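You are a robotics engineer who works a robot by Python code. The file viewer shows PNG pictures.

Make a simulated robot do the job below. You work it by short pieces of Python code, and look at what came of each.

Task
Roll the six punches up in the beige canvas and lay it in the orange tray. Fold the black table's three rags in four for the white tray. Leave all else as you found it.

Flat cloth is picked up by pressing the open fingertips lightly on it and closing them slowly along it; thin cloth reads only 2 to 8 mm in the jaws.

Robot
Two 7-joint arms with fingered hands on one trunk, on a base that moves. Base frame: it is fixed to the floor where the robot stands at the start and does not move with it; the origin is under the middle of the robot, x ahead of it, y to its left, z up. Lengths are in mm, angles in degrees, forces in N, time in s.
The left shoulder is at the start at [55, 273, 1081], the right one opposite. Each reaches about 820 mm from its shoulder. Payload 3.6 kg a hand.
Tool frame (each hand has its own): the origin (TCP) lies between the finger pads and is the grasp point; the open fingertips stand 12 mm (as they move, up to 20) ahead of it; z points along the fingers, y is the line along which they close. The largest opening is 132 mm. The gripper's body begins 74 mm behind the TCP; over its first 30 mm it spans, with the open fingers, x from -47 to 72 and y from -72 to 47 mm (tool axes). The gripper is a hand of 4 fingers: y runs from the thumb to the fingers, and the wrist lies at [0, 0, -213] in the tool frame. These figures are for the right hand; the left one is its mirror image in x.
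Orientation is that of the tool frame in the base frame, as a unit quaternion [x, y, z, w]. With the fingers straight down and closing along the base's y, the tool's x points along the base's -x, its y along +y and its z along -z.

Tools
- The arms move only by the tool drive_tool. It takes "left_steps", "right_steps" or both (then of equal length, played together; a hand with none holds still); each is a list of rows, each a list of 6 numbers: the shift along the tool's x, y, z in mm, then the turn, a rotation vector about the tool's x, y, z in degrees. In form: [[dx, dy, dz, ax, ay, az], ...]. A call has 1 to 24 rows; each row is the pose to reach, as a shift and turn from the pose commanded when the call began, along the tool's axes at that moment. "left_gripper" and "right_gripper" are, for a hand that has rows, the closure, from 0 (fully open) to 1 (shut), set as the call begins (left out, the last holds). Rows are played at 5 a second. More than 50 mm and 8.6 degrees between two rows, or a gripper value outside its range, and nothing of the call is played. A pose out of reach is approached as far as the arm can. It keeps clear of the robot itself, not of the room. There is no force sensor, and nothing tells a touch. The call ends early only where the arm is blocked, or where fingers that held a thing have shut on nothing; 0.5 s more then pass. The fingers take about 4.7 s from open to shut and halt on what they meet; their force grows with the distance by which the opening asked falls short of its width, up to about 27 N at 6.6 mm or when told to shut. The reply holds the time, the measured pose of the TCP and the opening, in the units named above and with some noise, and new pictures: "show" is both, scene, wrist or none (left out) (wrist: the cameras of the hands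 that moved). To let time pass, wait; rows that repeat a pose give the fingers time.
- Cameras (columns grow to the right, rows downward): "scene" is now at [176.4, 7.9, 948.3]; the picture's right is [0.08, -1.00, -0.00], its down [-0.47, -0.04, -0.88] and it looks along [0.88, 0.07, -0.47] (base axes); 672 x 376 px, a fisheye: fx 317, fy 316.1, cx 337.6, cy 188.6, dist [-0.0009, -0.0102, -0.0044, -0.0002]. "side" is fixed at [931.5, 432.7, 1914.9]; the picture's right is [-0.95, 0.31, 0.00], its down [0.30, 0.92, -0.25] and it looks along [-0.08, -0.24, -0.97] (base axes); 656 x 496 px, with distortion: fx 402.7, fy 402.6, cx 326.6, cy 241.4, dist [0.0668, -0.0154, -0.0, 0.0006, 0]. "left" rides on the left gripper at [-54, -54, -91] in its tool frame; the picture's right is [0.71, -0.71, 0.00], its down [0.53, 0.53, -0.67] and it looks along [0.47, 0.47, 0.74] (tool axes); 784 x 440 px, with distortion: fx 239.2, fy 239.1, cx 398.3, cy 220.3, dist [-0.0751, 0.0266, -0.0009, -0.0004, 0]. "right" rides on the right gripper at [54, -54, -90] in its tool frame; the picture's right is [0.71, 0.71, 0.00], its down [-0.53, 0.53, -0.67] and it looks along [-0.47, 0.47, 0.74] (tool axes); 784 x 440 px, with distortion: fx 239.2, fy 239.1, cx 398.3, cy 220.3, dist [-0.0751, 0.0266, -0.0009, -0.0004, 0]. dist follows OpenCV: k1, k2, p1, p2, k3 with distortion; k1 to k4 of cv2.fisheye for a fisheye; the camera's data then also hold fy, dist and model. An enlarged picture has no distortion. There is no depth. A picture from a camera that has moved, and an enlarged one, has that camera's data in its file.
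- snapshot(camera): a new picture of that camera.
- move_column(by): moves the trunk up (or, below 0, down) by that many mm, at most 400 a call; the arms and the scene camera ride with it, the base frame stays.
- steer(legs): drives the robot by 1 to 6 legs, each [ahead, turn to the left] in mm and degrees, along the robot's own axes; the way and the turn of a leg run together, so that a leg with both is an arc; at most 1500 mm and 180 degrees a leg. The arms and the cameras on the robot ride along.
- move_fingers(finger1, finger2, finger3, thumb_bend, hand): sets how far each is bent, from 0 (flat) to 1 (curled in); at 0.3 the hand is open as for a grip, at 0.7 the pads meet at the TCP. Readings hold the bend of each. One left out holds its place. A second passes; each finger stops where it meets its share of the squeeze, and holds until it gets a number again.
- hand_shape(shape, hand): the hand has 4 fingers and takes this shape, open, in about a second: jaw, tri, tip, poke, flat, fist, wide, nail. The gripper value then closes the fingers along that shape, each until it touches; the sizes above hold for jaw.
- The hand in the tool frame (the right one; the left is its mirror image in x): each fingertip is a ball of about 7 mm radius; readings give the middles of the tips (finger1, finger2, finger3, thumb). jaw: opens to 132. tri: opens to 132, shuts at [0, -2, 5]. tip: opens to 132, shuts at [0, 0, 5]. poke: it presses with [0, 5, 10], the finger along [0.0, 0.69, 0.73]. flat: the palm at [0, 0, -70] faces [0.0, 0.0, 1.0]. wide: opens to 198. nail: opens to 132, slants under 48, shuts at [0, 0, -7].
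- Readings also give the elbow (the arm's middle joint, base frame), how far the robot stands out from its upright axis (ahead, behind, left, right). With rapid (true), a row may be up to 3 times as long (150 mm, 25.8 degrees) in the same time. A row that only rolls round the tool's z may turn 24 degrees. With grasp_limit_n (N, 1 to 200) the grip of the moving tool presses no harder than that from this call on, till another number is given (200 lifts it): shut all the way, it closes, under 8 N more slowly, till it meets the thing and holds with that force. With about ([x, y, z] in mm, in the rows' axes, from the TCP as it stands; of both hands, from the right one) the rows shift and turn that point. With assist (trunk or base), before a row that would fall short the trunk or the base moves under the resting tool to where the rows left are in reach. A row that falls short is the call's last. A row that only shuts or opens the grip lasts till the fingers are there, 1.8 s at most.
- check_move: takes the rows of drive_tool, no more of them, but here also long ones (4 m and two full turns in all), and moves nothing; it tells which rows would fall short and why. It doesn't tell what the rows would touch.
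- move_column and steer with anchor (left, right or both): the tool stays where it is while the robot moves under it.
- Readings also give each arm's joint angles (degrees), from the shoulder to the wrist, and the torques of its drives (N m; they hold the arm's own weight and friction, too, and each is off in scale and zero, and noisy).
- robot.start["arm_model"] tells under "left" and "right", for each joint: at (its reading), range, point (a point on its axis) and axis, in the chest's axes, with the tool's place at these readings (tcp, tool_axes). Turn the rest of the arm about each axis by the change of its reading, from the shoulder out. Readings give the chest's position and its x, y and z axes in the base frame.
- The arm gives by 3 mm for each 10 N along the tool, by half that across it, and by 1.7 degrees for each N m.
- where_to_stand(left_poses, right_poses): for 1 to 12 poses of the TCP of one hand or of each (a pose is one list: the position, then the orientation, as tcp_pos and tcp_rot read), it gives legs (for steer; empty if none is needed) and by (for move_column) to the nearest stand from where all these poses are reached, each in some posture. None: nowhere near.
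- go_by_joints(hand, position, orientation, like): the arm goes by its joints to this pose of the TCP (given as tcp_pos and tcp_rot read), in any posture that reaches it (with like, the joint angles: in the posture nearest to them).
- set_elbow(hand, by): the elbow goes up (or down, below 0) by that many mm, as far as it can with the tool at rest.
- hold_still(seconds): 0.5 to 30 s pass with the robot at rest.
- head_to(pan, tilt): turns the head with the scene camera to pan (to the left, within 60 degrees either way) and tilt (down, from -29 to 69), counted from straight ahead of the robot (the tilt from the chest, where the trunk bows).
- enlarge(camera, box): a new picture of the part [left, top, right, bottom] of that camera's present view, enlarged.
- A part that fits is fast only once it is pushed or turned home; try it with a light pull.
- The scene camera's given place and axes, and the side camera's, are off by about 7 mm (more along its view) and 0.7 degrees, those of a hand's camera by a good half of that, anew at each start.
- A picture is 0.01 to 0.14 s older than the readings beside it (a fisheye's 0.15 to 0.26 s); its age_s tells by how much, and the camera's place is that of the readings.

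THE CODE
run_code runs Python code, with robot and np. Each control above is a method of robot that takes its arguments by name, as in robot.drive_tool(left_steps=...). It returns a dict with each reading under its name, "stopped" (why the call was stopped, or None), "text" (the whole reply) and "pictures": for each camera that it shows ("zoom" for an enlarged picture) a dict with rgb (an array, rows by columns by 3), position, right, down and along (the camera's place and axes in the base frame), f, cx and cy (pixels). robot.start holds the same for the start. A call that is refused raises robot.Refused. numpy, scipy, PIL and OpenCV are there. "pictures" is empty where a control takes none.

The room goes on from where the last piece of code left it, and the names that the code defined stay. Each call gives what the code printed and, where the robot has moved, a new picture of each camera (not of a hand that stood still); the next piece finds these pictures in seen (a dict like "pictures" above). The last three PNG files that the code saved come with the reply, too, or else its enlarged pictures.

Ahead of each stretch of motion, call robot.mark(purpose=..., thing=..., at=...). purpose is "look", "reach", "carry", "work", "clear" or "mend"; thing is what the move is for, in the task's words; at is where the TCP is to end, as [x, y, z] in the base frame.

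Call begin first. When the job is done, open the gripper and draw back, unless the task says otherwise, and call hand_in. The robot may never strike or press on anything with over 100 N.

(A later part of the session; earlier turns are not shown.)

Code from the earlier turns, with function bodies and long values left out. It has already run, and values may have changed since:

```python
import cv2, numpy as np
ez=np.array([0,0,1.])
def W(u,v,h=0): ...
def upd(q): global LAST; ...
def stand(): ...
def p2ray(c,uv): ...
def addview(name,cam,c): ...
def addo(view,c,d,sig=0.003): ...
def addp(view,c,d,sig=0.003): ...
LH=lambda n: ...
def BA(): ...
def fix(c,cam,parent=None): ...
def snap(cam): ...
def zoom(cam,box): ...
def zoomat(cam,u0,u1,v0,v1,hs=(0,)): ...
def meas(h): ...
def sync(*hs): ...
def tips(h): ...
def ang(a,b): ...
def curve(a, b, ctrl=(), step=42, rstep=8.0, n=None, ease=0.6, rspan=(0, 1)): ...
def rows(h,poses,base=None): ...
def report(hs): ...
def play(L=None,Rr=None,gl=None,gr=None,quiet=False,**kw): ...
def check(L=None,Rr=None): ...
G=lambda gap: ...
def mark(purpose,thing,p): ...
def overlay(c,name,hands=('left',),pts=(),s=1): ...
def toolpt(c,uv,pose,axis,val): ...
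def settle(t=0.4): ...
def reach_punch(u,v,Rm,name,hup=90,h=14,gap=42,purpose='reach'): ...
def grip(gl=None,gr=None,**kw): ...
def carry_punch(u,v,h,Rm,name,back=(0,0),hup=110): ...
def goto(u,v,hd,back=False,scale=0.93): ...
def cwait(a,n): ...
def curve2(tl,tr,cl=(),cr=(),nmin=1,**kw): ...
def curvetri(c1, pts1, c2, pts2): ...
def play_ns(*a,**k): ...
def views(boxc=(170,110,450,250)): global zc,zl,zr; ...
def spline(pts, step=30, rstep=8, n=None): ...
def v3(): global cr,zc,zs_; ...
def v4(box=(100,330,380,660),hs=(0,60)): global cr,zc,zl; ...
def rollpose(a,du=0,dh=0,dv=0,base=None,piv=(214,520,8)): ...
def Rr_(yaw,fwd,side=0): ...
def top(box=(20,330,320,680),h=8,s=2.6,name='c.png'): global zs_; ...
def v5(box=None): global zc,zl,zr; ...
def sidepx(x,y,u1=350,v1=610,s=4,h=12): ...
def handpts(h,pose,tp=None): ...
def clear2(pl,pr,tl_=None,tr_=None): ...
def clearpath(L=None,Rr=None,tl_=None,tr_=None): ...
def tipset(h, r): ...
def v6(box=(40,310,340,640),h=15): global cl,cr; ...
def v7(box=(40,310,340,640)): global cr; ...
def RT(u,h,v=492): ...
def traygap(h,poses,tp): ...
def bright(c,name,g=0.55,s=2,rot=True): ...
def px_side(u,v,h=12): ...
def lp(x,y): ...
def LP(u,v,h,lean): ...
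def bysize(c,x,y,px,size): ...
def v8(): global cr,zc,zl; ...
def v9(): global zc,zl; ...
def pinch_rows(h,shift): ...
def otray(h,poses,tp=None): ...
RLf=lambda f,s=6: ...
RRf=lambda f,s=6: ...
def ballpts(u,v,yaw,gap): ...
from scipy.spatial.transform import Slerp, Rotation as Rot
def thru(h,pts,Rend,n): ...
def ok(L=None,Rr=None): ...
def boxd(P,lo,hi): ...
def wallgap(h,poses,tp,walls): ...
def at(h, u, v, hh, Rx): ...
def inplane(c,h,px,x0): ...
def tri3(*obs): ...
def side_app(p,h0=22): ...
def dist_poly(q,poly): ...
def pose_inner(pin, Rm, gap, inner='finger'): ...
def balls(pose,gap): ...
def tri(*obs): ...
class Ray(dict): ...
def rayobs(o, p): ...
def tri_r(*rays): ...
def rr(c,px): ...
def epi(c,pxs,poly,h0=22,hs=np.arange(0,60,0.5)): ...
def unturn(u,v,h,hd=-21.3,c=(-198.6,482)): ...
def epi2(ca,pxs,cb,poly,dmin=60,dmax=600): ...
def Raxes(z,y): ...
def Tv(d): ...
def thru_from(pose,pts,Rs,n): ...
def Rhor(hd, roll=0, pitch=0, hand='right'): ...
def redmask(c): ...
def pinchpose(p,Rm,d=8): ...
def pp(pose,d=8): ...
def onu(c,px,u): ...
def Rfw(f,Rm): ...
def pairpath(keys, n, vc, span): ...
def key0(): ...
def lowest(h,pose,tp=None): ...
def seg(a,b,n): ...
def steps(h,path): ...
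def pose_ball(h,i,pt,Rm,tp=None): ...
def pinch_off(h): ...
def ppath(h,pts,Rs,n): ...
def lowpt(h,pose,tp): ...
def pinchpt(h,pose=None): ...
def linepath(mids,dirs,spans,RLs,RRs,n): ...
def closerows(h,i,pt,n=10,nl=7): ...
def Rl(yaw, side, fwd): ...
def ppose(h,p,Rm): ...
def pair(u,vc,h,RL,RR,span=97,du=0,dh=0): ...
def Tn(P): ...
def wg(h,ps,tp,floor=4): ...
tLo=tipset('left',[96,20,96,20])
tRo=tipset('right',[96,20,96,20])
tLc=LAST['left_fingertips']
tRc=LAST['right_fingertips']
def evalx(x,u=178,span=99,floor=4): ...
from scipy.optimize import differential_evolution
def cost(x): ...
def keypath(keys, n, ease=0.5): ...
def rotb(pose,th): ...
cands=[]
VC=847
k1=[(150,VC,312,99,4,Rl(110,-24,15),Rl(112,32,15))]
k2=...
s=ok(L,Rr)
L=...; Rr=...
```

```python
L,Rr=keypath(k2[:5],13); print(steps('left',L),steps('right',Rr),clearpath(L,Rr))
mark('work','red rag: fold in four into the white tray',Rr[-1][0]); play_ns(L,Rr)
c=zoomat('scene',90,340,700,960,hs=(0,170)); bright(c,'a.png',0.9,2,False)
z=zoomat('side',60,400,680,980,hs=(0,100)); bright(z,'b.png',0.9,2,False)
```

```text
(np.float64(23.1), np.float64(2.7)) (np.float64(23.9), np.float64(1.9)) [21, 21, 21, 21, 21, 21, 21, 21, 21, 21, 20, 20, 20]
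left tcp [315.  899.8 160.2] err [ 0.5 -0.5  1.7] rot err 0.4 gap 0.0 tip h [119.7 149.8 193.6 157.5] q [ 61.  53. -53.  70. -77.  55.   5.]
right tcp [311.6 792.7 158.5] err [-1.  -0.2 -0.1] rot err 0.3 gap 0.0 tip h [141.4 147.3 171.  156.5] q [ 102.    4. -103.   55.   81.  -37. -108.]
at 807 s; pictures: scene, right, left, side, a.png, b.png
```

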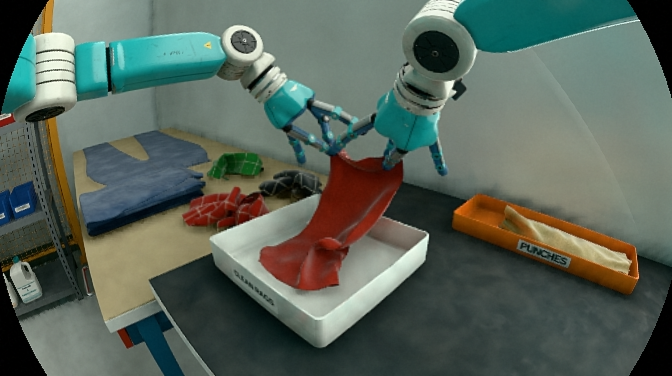

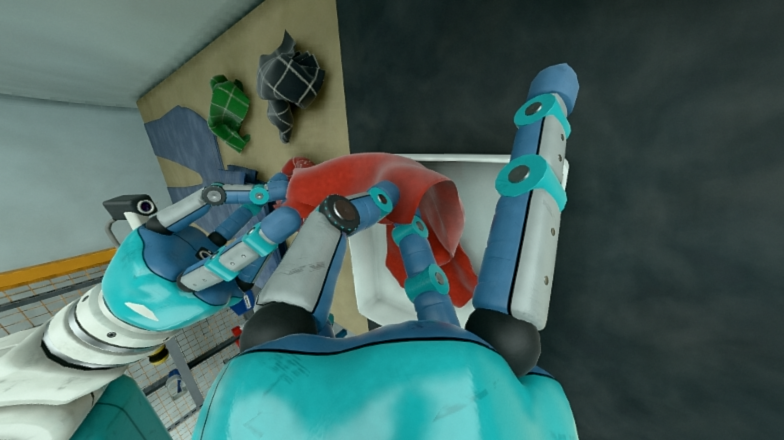

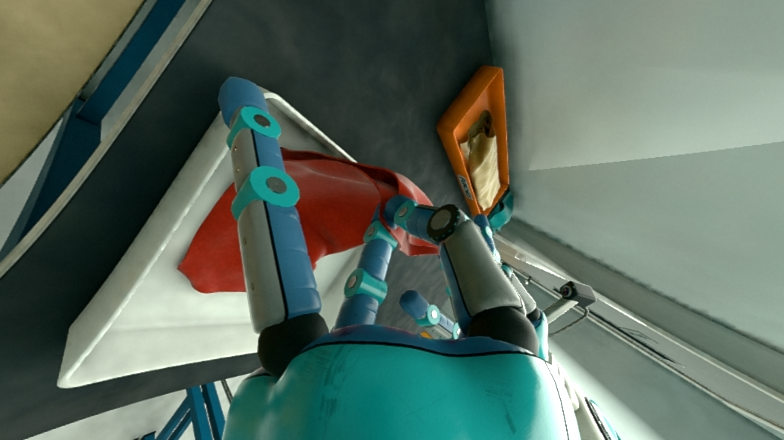

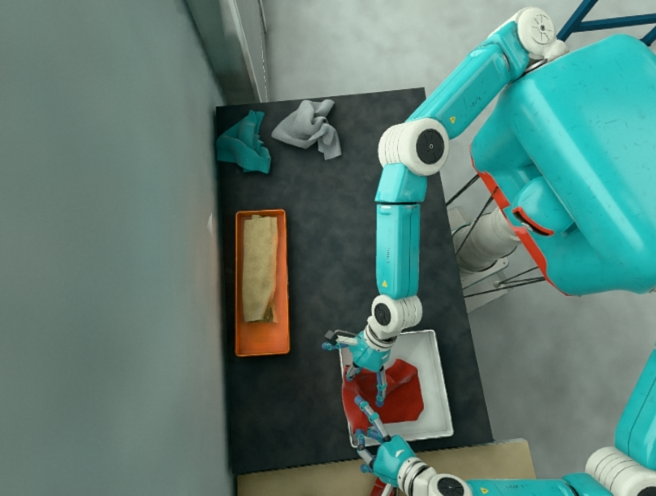

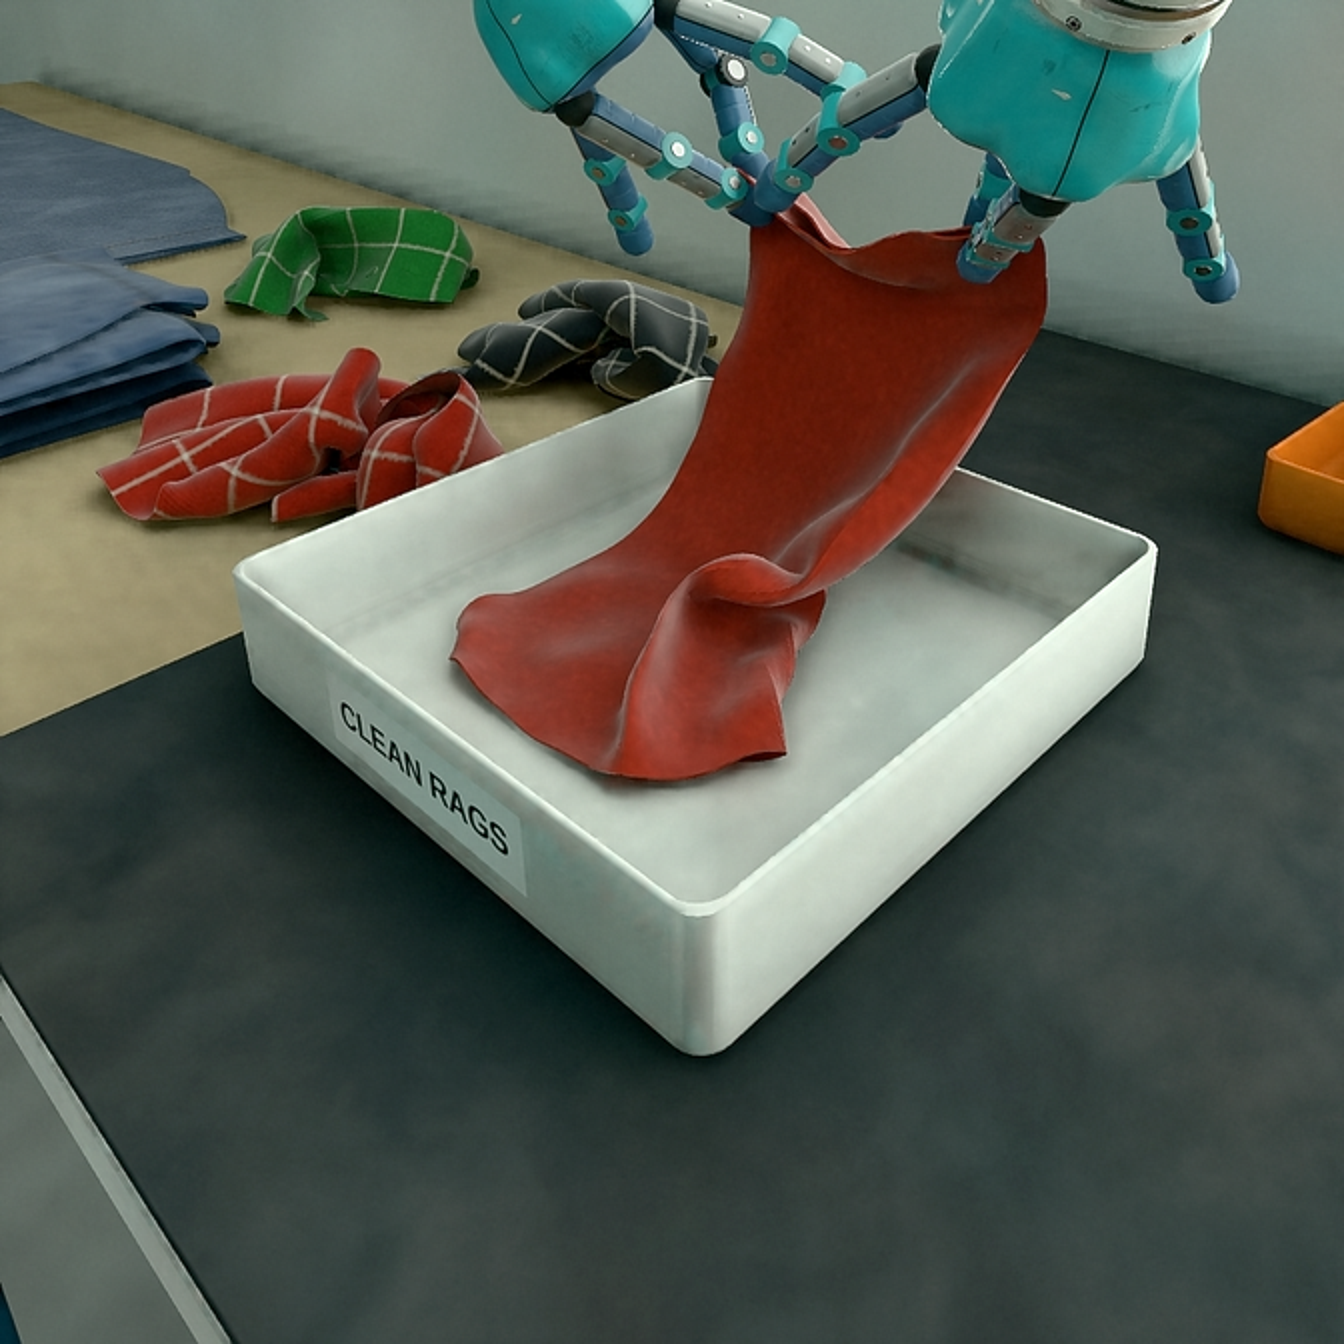

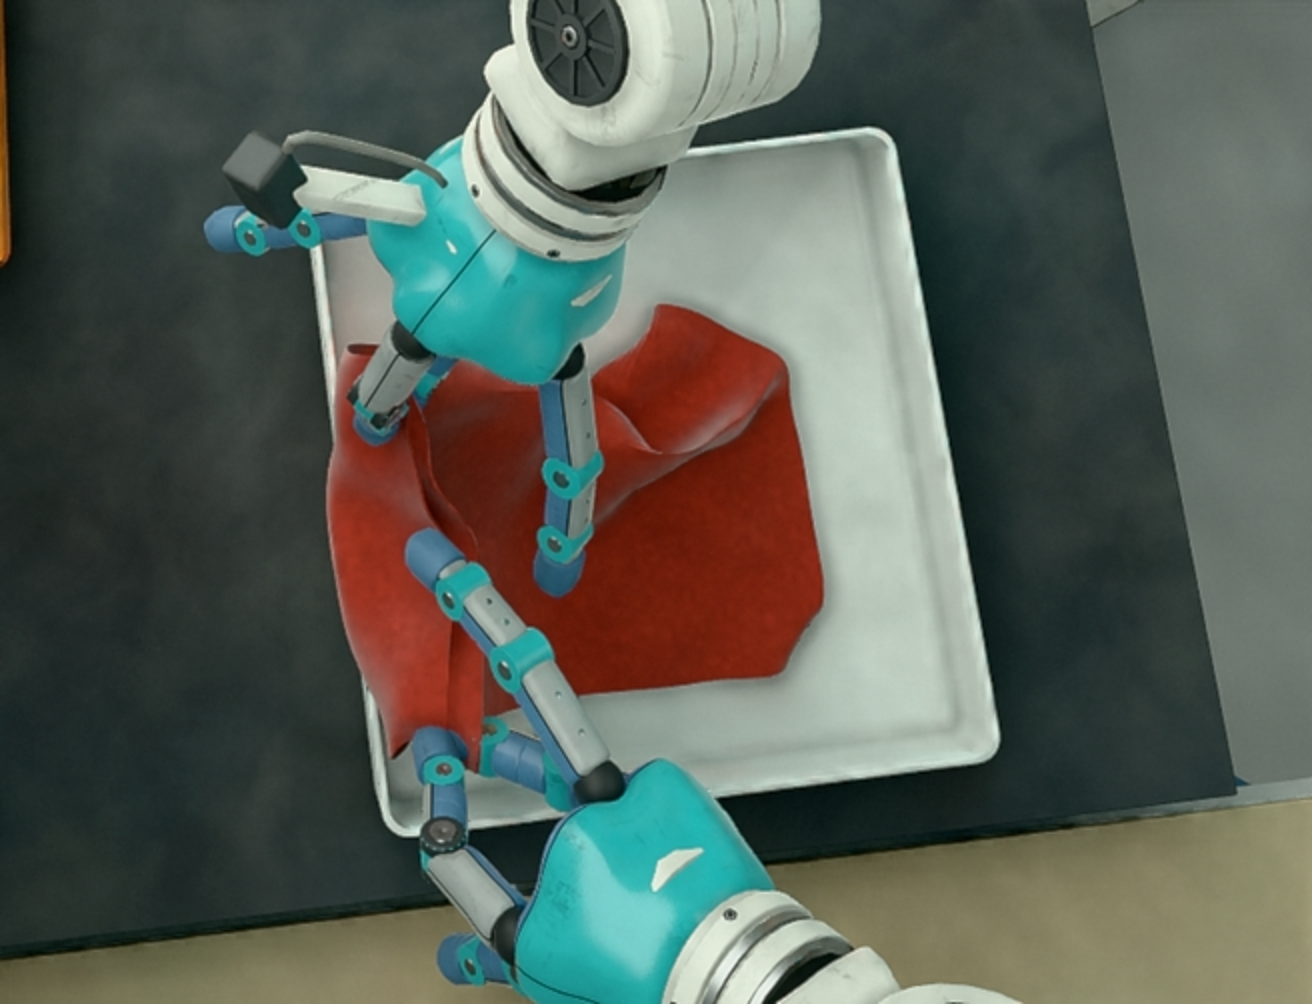

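```python
kk=[(324,VC,122,100,0,Rl(106,-25,38),Rl(119,32,27)),(326,VC,95,100,0,Rl(105,-25,38),Rl(120,32,27))]
L,Rr=keypath(kk,5); print(steps('left',L),steps('right',Rr),clearpath(L,Rr)); print([int(wg('left',p,tLc)) for p in L],[int(wg('right',p,tRc)) for p in Rr]); s=ok(L,Rr); print(s[:200])
if s.startswith('every') and min(wg('left',p,tLc) for p in L)>9:
    play_ns(L,Rr)
    c=zoomat('scene',90,340,700,960,hs=(0,170)); bright(c,'a.png',0.9,2,False)
    z=zoomat('side',60,400,680,980,hs=(0,100)); bright(z,'b.png',0.9,2,False)
```

```text
(np.float64(14.4), np.float64(0.5)) (np.float64(14.4), np.float64(0.5)) [21, 21, 21, 21, 20]
[55, 44, 32, 24, 20] [81, 68, 53, 41, 32]
every row is in reach
left fingertips at the last pose, as now bent (base frame): [[941.0, 692.0, 907.0], [921.0, 617.0, 938.0], [907.0, 557.0, 981.0], [924.0, 620.0, 945.0]]
right fingertips at the l
left tcp [324.  899.9 102.1] err [-0.5 -0.8  0.6] rot err 0.4 gap 0.0 tip h [ 61.5  91.7 135.6  99.5] q [ 57.  47. -53.  62. -76.  51.  -4.]
right tcp [321.6 792.3 101.5] err [-1.  -0.2 -0.1] rot err 0.1 gap 0.0 tip h [ 85.9  90.3 112.6  99.6] q [  95.   -0. -104.   47.   79.  -33. -114.]
at 813 s; pictures: scene, right, left, side, a.png, b.png
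```

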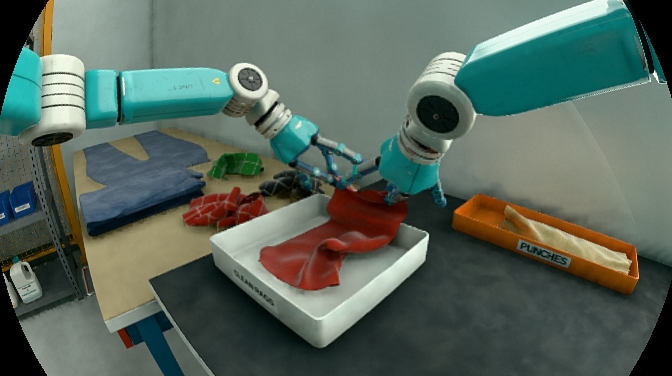

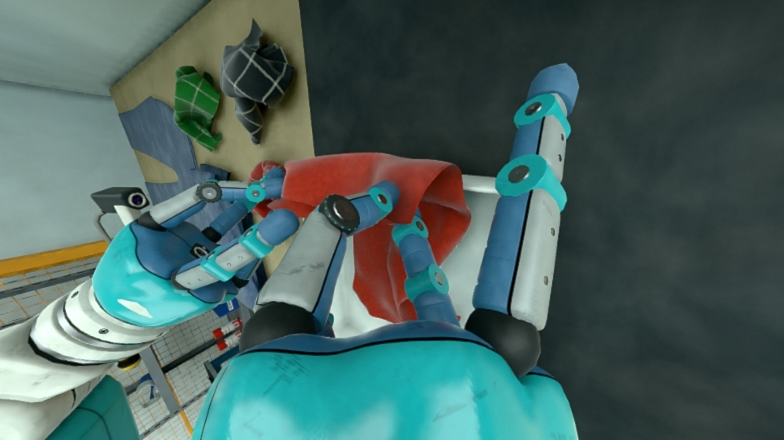

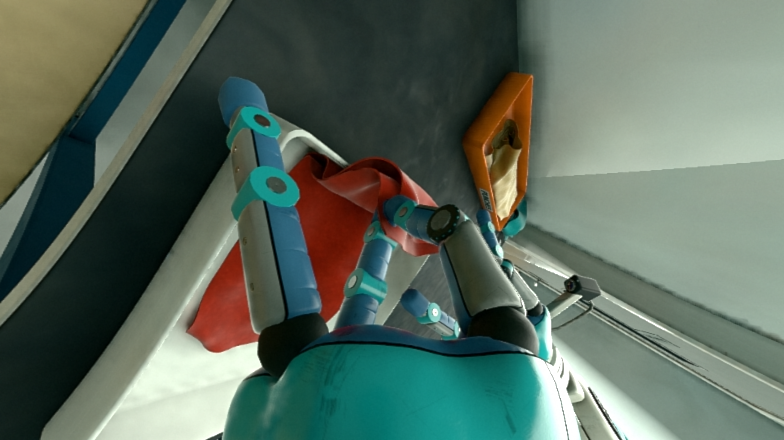

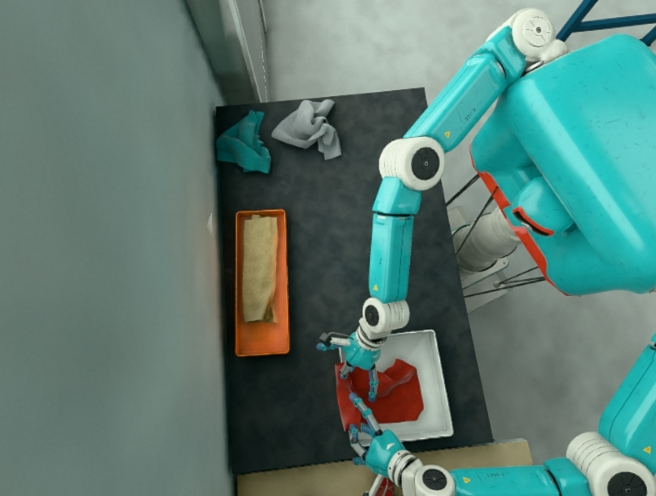

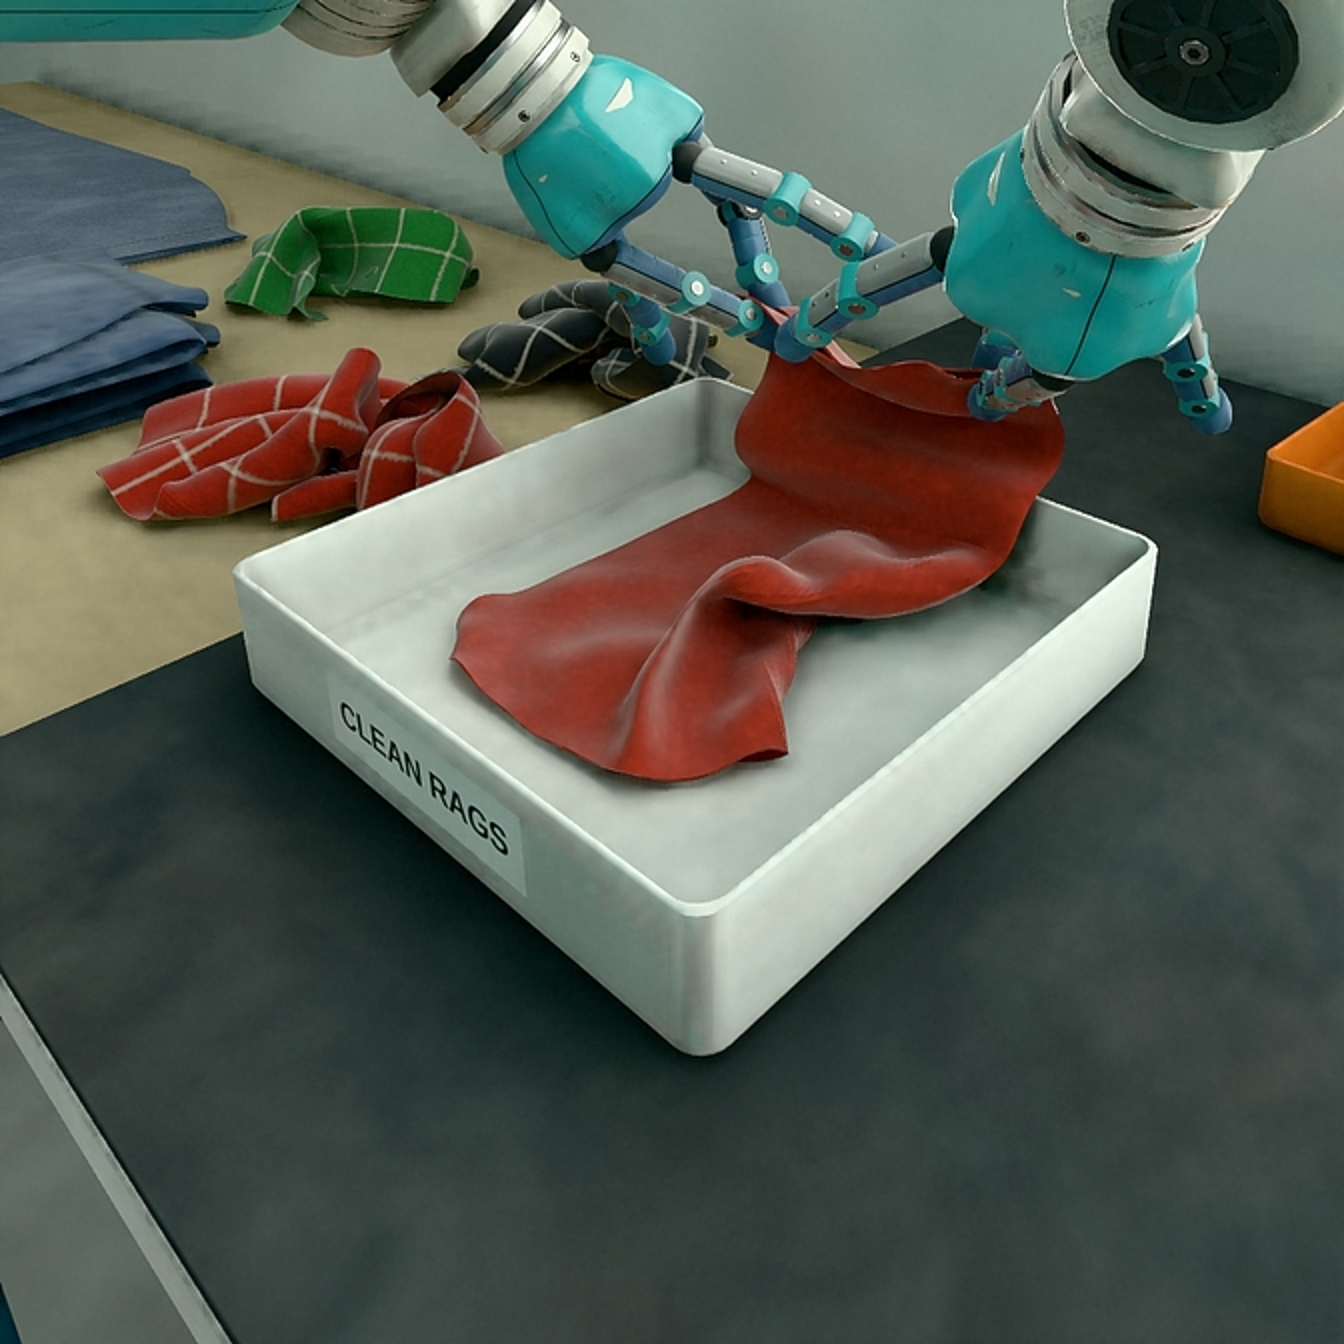

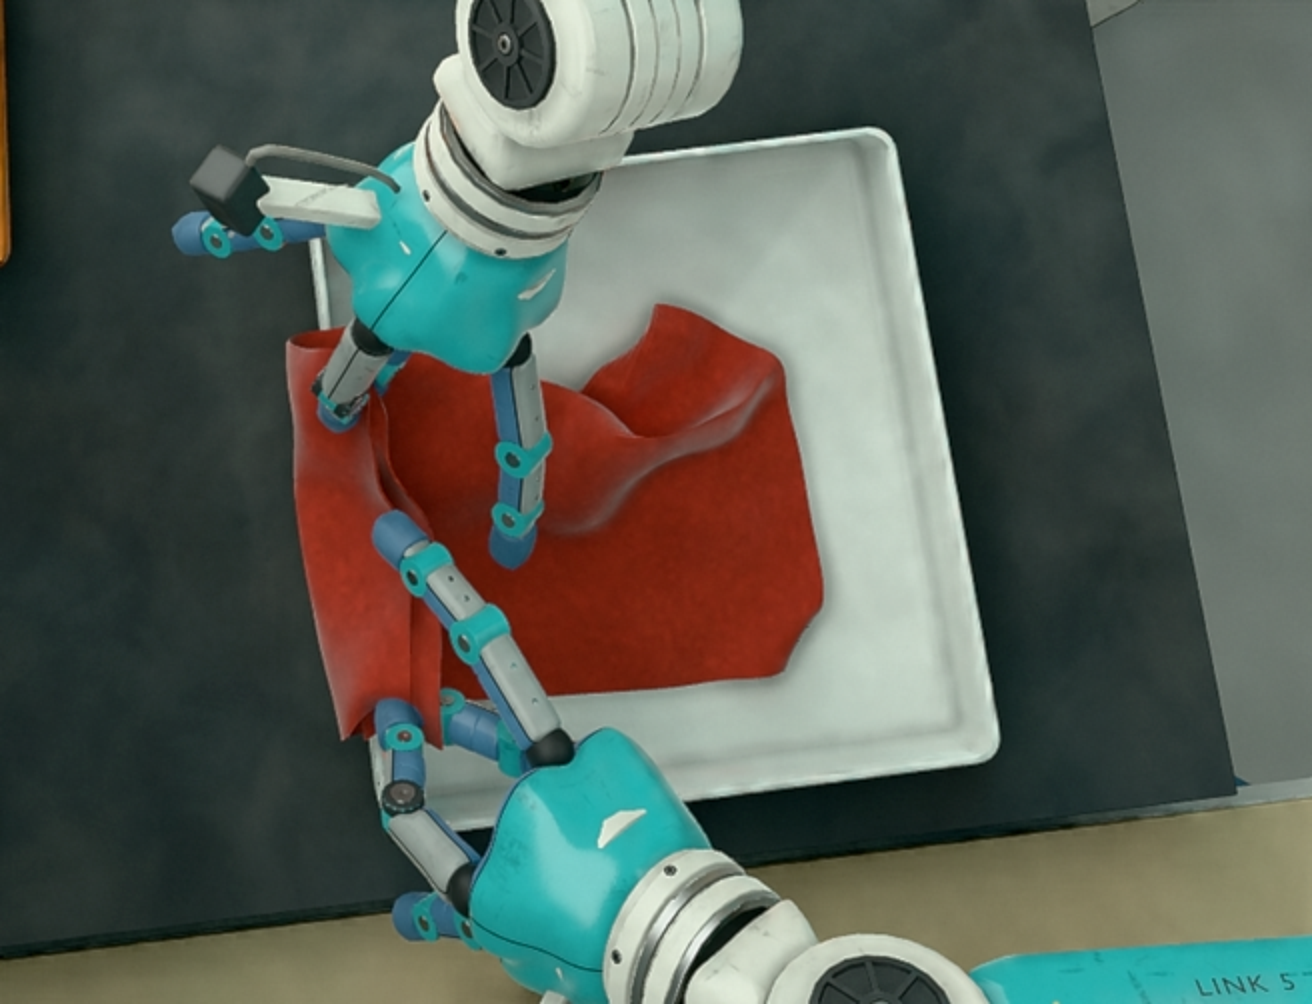

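```python
ku=[(300,VC,165,100,2,Rl(106,-25,34),Rl(118,32,25)),(232,VC,258,100,10,Rl(108,-24,24),Rl(114,32,19)),(170,VC-1,303,100,17,Rl(108,-24,17),Rl(111,32,15)),(130,VC-2,314,100,20,Rl(108,-24,15),Rl(110,32,14))]
kd=[(133,VC-2,292,100,20,Rl(108,-24,15),Rl(110,32,14)),(185,VC-2,273,100,13,Rl(108,-24,19),Rl(111,32,16)),(250,VC-1,244,100,3,Rl(108,-24,28),Rl(113,32,21)),(310,VC,203,100,-8,Rl(108,-25,38),Rl(116,32,26)),(338,VC,165,100,-12,Rl(108,-25,43),Rl(119,32,29)),(328,VC,135,100,-8,Rl(107,-25,42),Rl(120,32,28))]
L,Rr=keypath(ku+kd,36); print(steps('left',L),steps('right',Rr),clearpath(L,Rr)); s=ok(L,Rr); print(s[:400])
```

```text
(np.float64(23.8), np.float64(2.6)) (np.float64(25.4), np.float64(1.8)) [20, 20, 20, 20, 20, 20, 20, 20, 20, 19, 19, 19, 19, 20, 20, 20, 21, 21, 21, 21, 20, 20, 21, 21, 21, 22, 23, 22, 20, 19, 19, 19, 19, 19, 21, 22]
every row is in reach
left fingertips at the last pose, as now bent (base frame): [[939.0, 692.0, 946.0], [920.0, 617.0, 978.0], [904.0, 558.0, 1022.0], [922.0, 621.0, 985.0]]
right fingertips at the last pose, as now bent (base frame): [[944.0, 446.0, 973.0], [904.0, 519.0, 976.0], [868.0, 582.0, 997.0], [911.0, 521.0, 986.0]]
at 813 s; pictures: scene, side
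```

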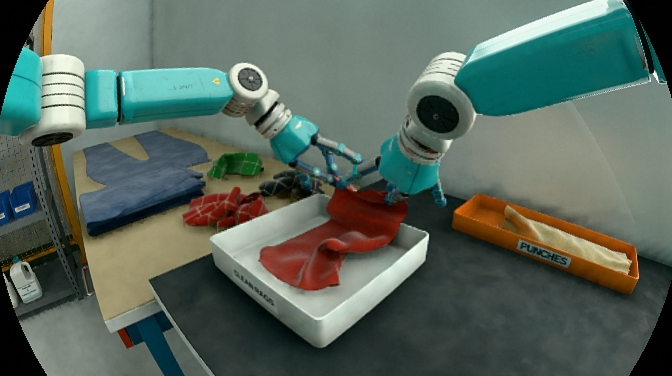

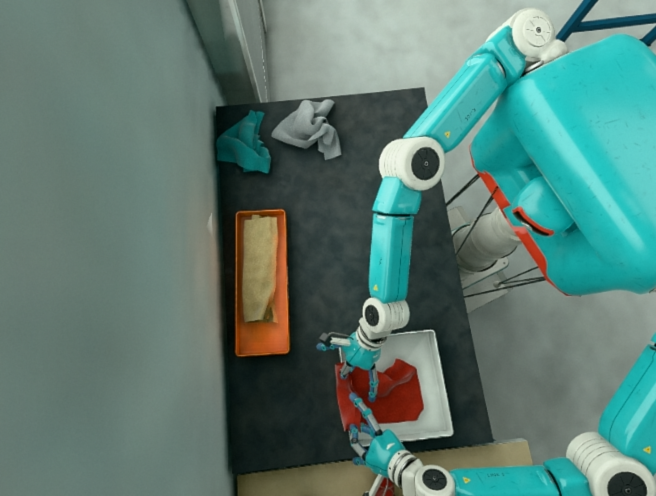

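```python
L,Rr=keypath(ku,13,ease=0.8); print(steps('left',L),steps('right',Rr))
mark('mend','red rag: lift the kinked strip to lay it anew',Rr[-1][0]); play_ns(L,Rr)
c=zoomat('scene',90,340,700,960,hs=(0,170)); bright(c,'a.png',0.9,2,False)
z=zoomat('side',60,400,680,980,hs=(0,100)); bright(z,'b.png',0.9,2,False)
```

```text
(np.float64(33.6), np.float64(3.3)) (np.float64(35.5), np.float64(2.6))
left tcp [141.  898.  321.6] err [-0.1  0.2  1. ] rot err 0.2 gap 0.0 tip h [283.6 311.8 352.1 318.2] q [ 73.  79. -50.  96. -62.  85.  32.]
right tcp [117.3 792.  321. ] err [-0.9  0.6 -0.2] rot err 0.3 gap 0.0 tip h [287.3 310.5 347.9 317.2] q [103.   5. -62.  79.  71. -76. -87.]
at 819 s; pictures: scene, right, left, side, a.png, b.png
```

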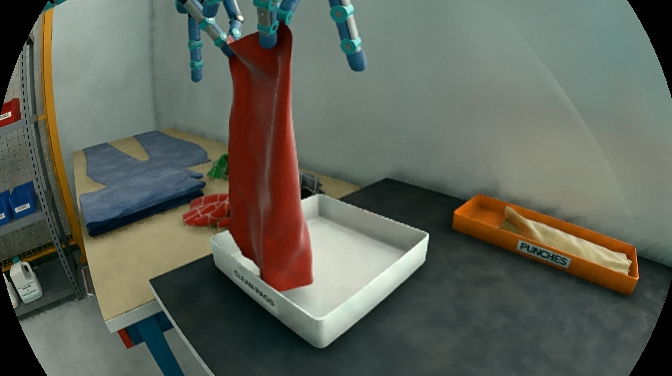

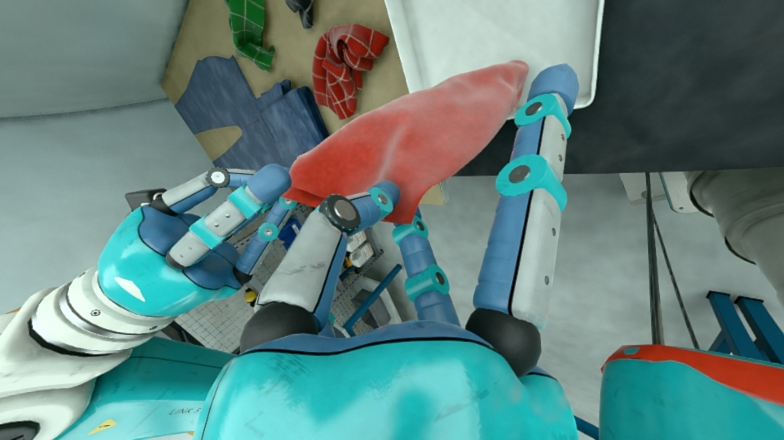

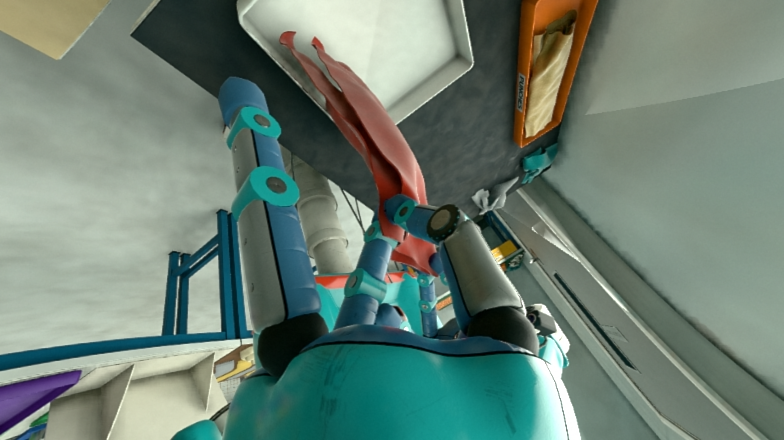

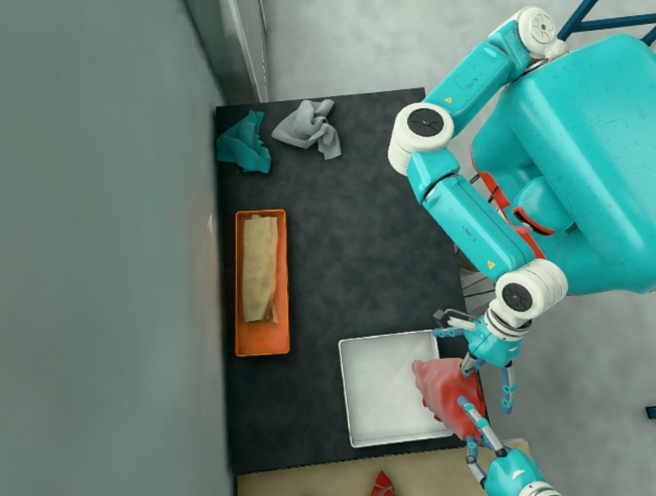

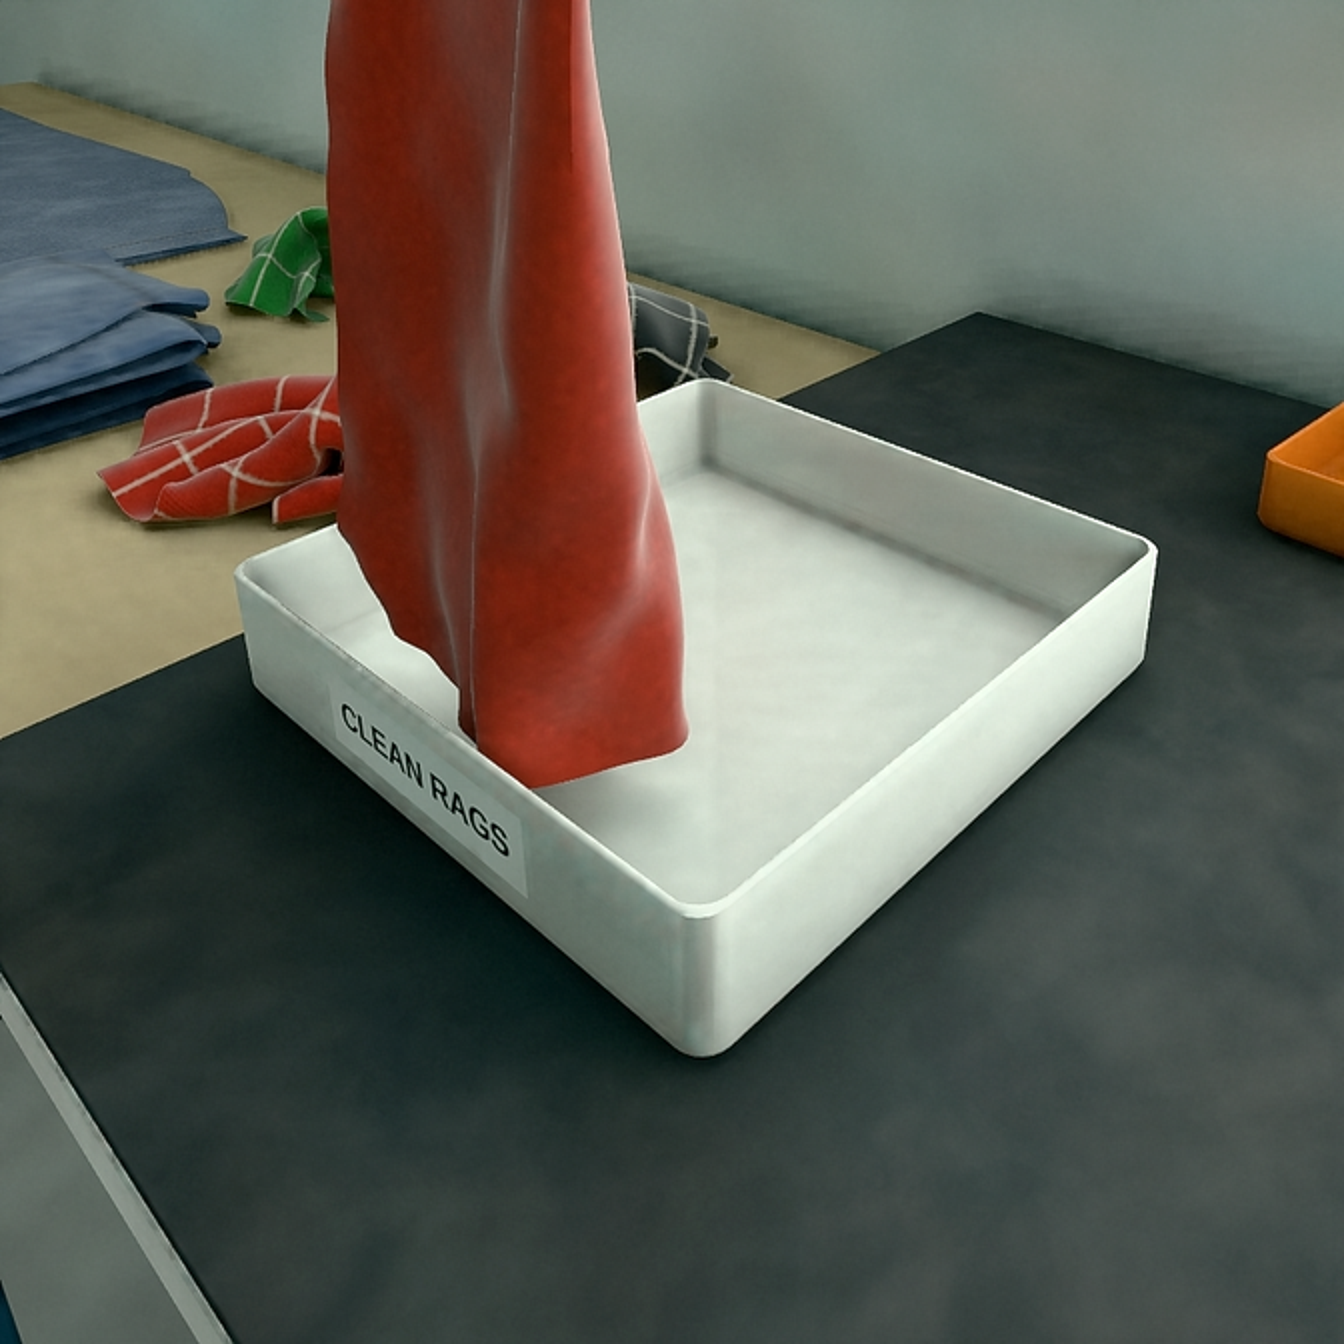

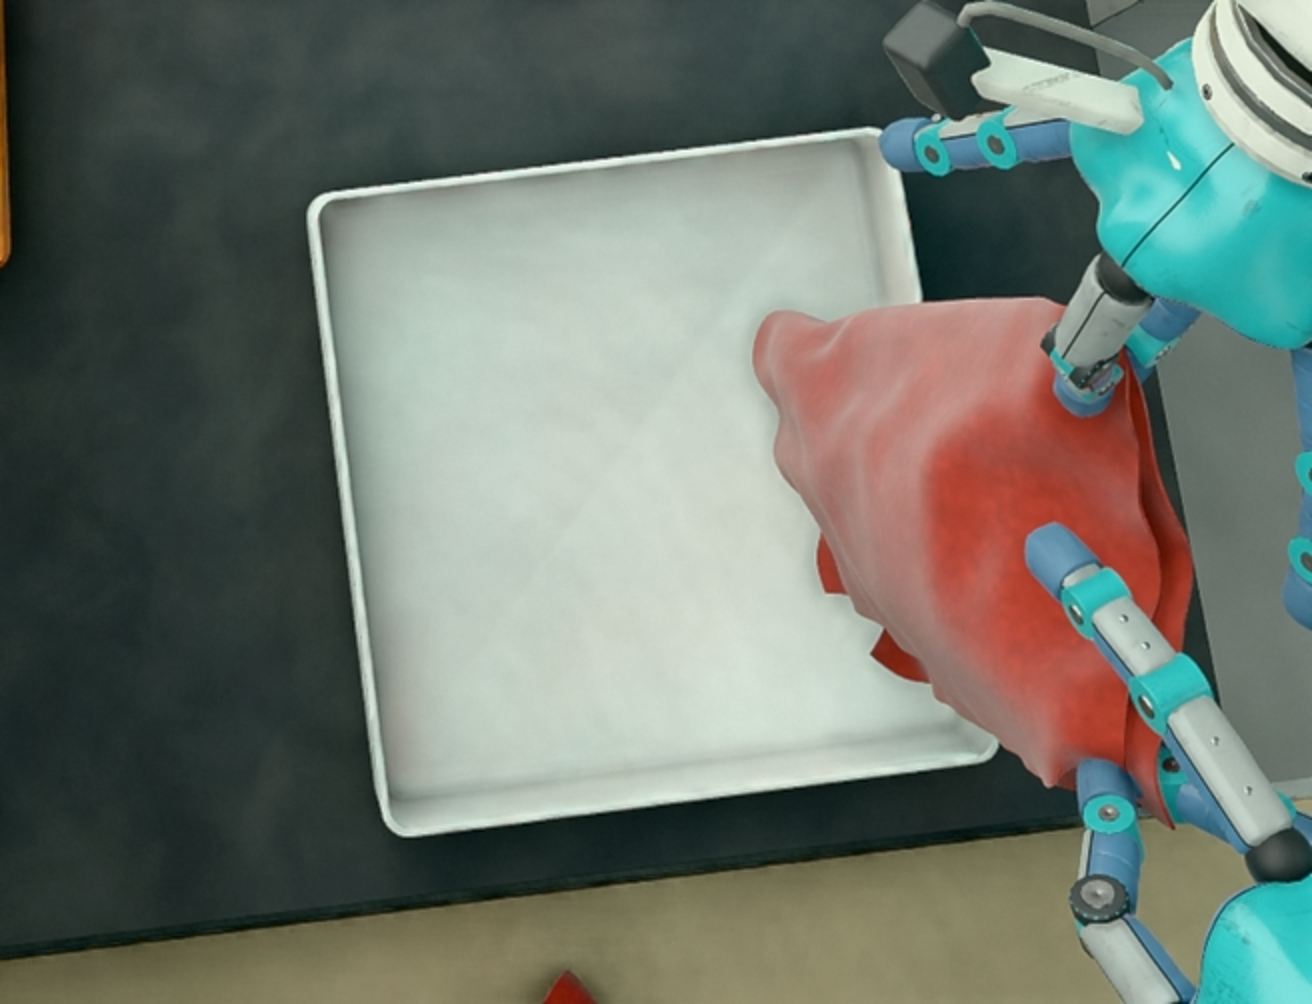

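```python
kd=[(133,VC-2,290,100,20,Rl(108,-24,15),Rl(110,32,14)),(187,VC-2,270,100,13,Rl(108,-24,19),Rl(111,32,16)),(254,VC-1,242,100,3,Rl(108,-24,28),Rl(113,32,21)),(314,VC,203,100,-8,Rl(108,-25,38),Rl(116,32,26)),(342,VC,165,100,-12,Rl(108,-25,43),Rl(119,32,29)),(330,VC,138,100,-8,Rl(107,-25,42),Rl(120,32,28))]
L,Rr=keypath(kd,17); print(steps('left',L),steps('right',Rr)); s=ok(L,Rr); print(s[:200])
if s.startswith('every'):
    mark('work','red rag: fold in four into the white tray',Rr[-1][0]); play_ns(L,Rr)
    c=zoomat('scene',90,340,700,960,hs=(0,170)); bright(c,'a.png',0.9,2,False)
    z=zoomat('side',60,400,680,980,hs=(0,100)); bright(z,'b.png',0.9,2,False)
```

```text
(np.float64(22.0), np.float64(3.2)) (np.float64(24.9), np.float64(2.3))
every row is in reach
left fingertips at the last pose, as now bent (base frame): [[941.0, 691.0, 949.0], [921.0, 616.0, 981.0], [906.0, 557.0, 1025.0], [924.0, 620.0, 989.0]]
right fingertips at the 
left tcp [323.  900.7 144.9] err [-0.7  0.1  0.7] rot err 0.2 gap 0.0 tip h [103.6 134.7 179.2 141.8] q [ 58.  51. -51.  69. -77.  50.   1.]
right tcp [329.4 792.6 144.2] err [-1.1 -0.  -0.3] rot err 0.1 gap 0.0 tip h [129.7 133.  154.3 142.4] q [  86.    2.  -76.   50.   58.  -49. -123.]
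at 824 s; pictures: scene, right, left, side, a.png, b.png
```

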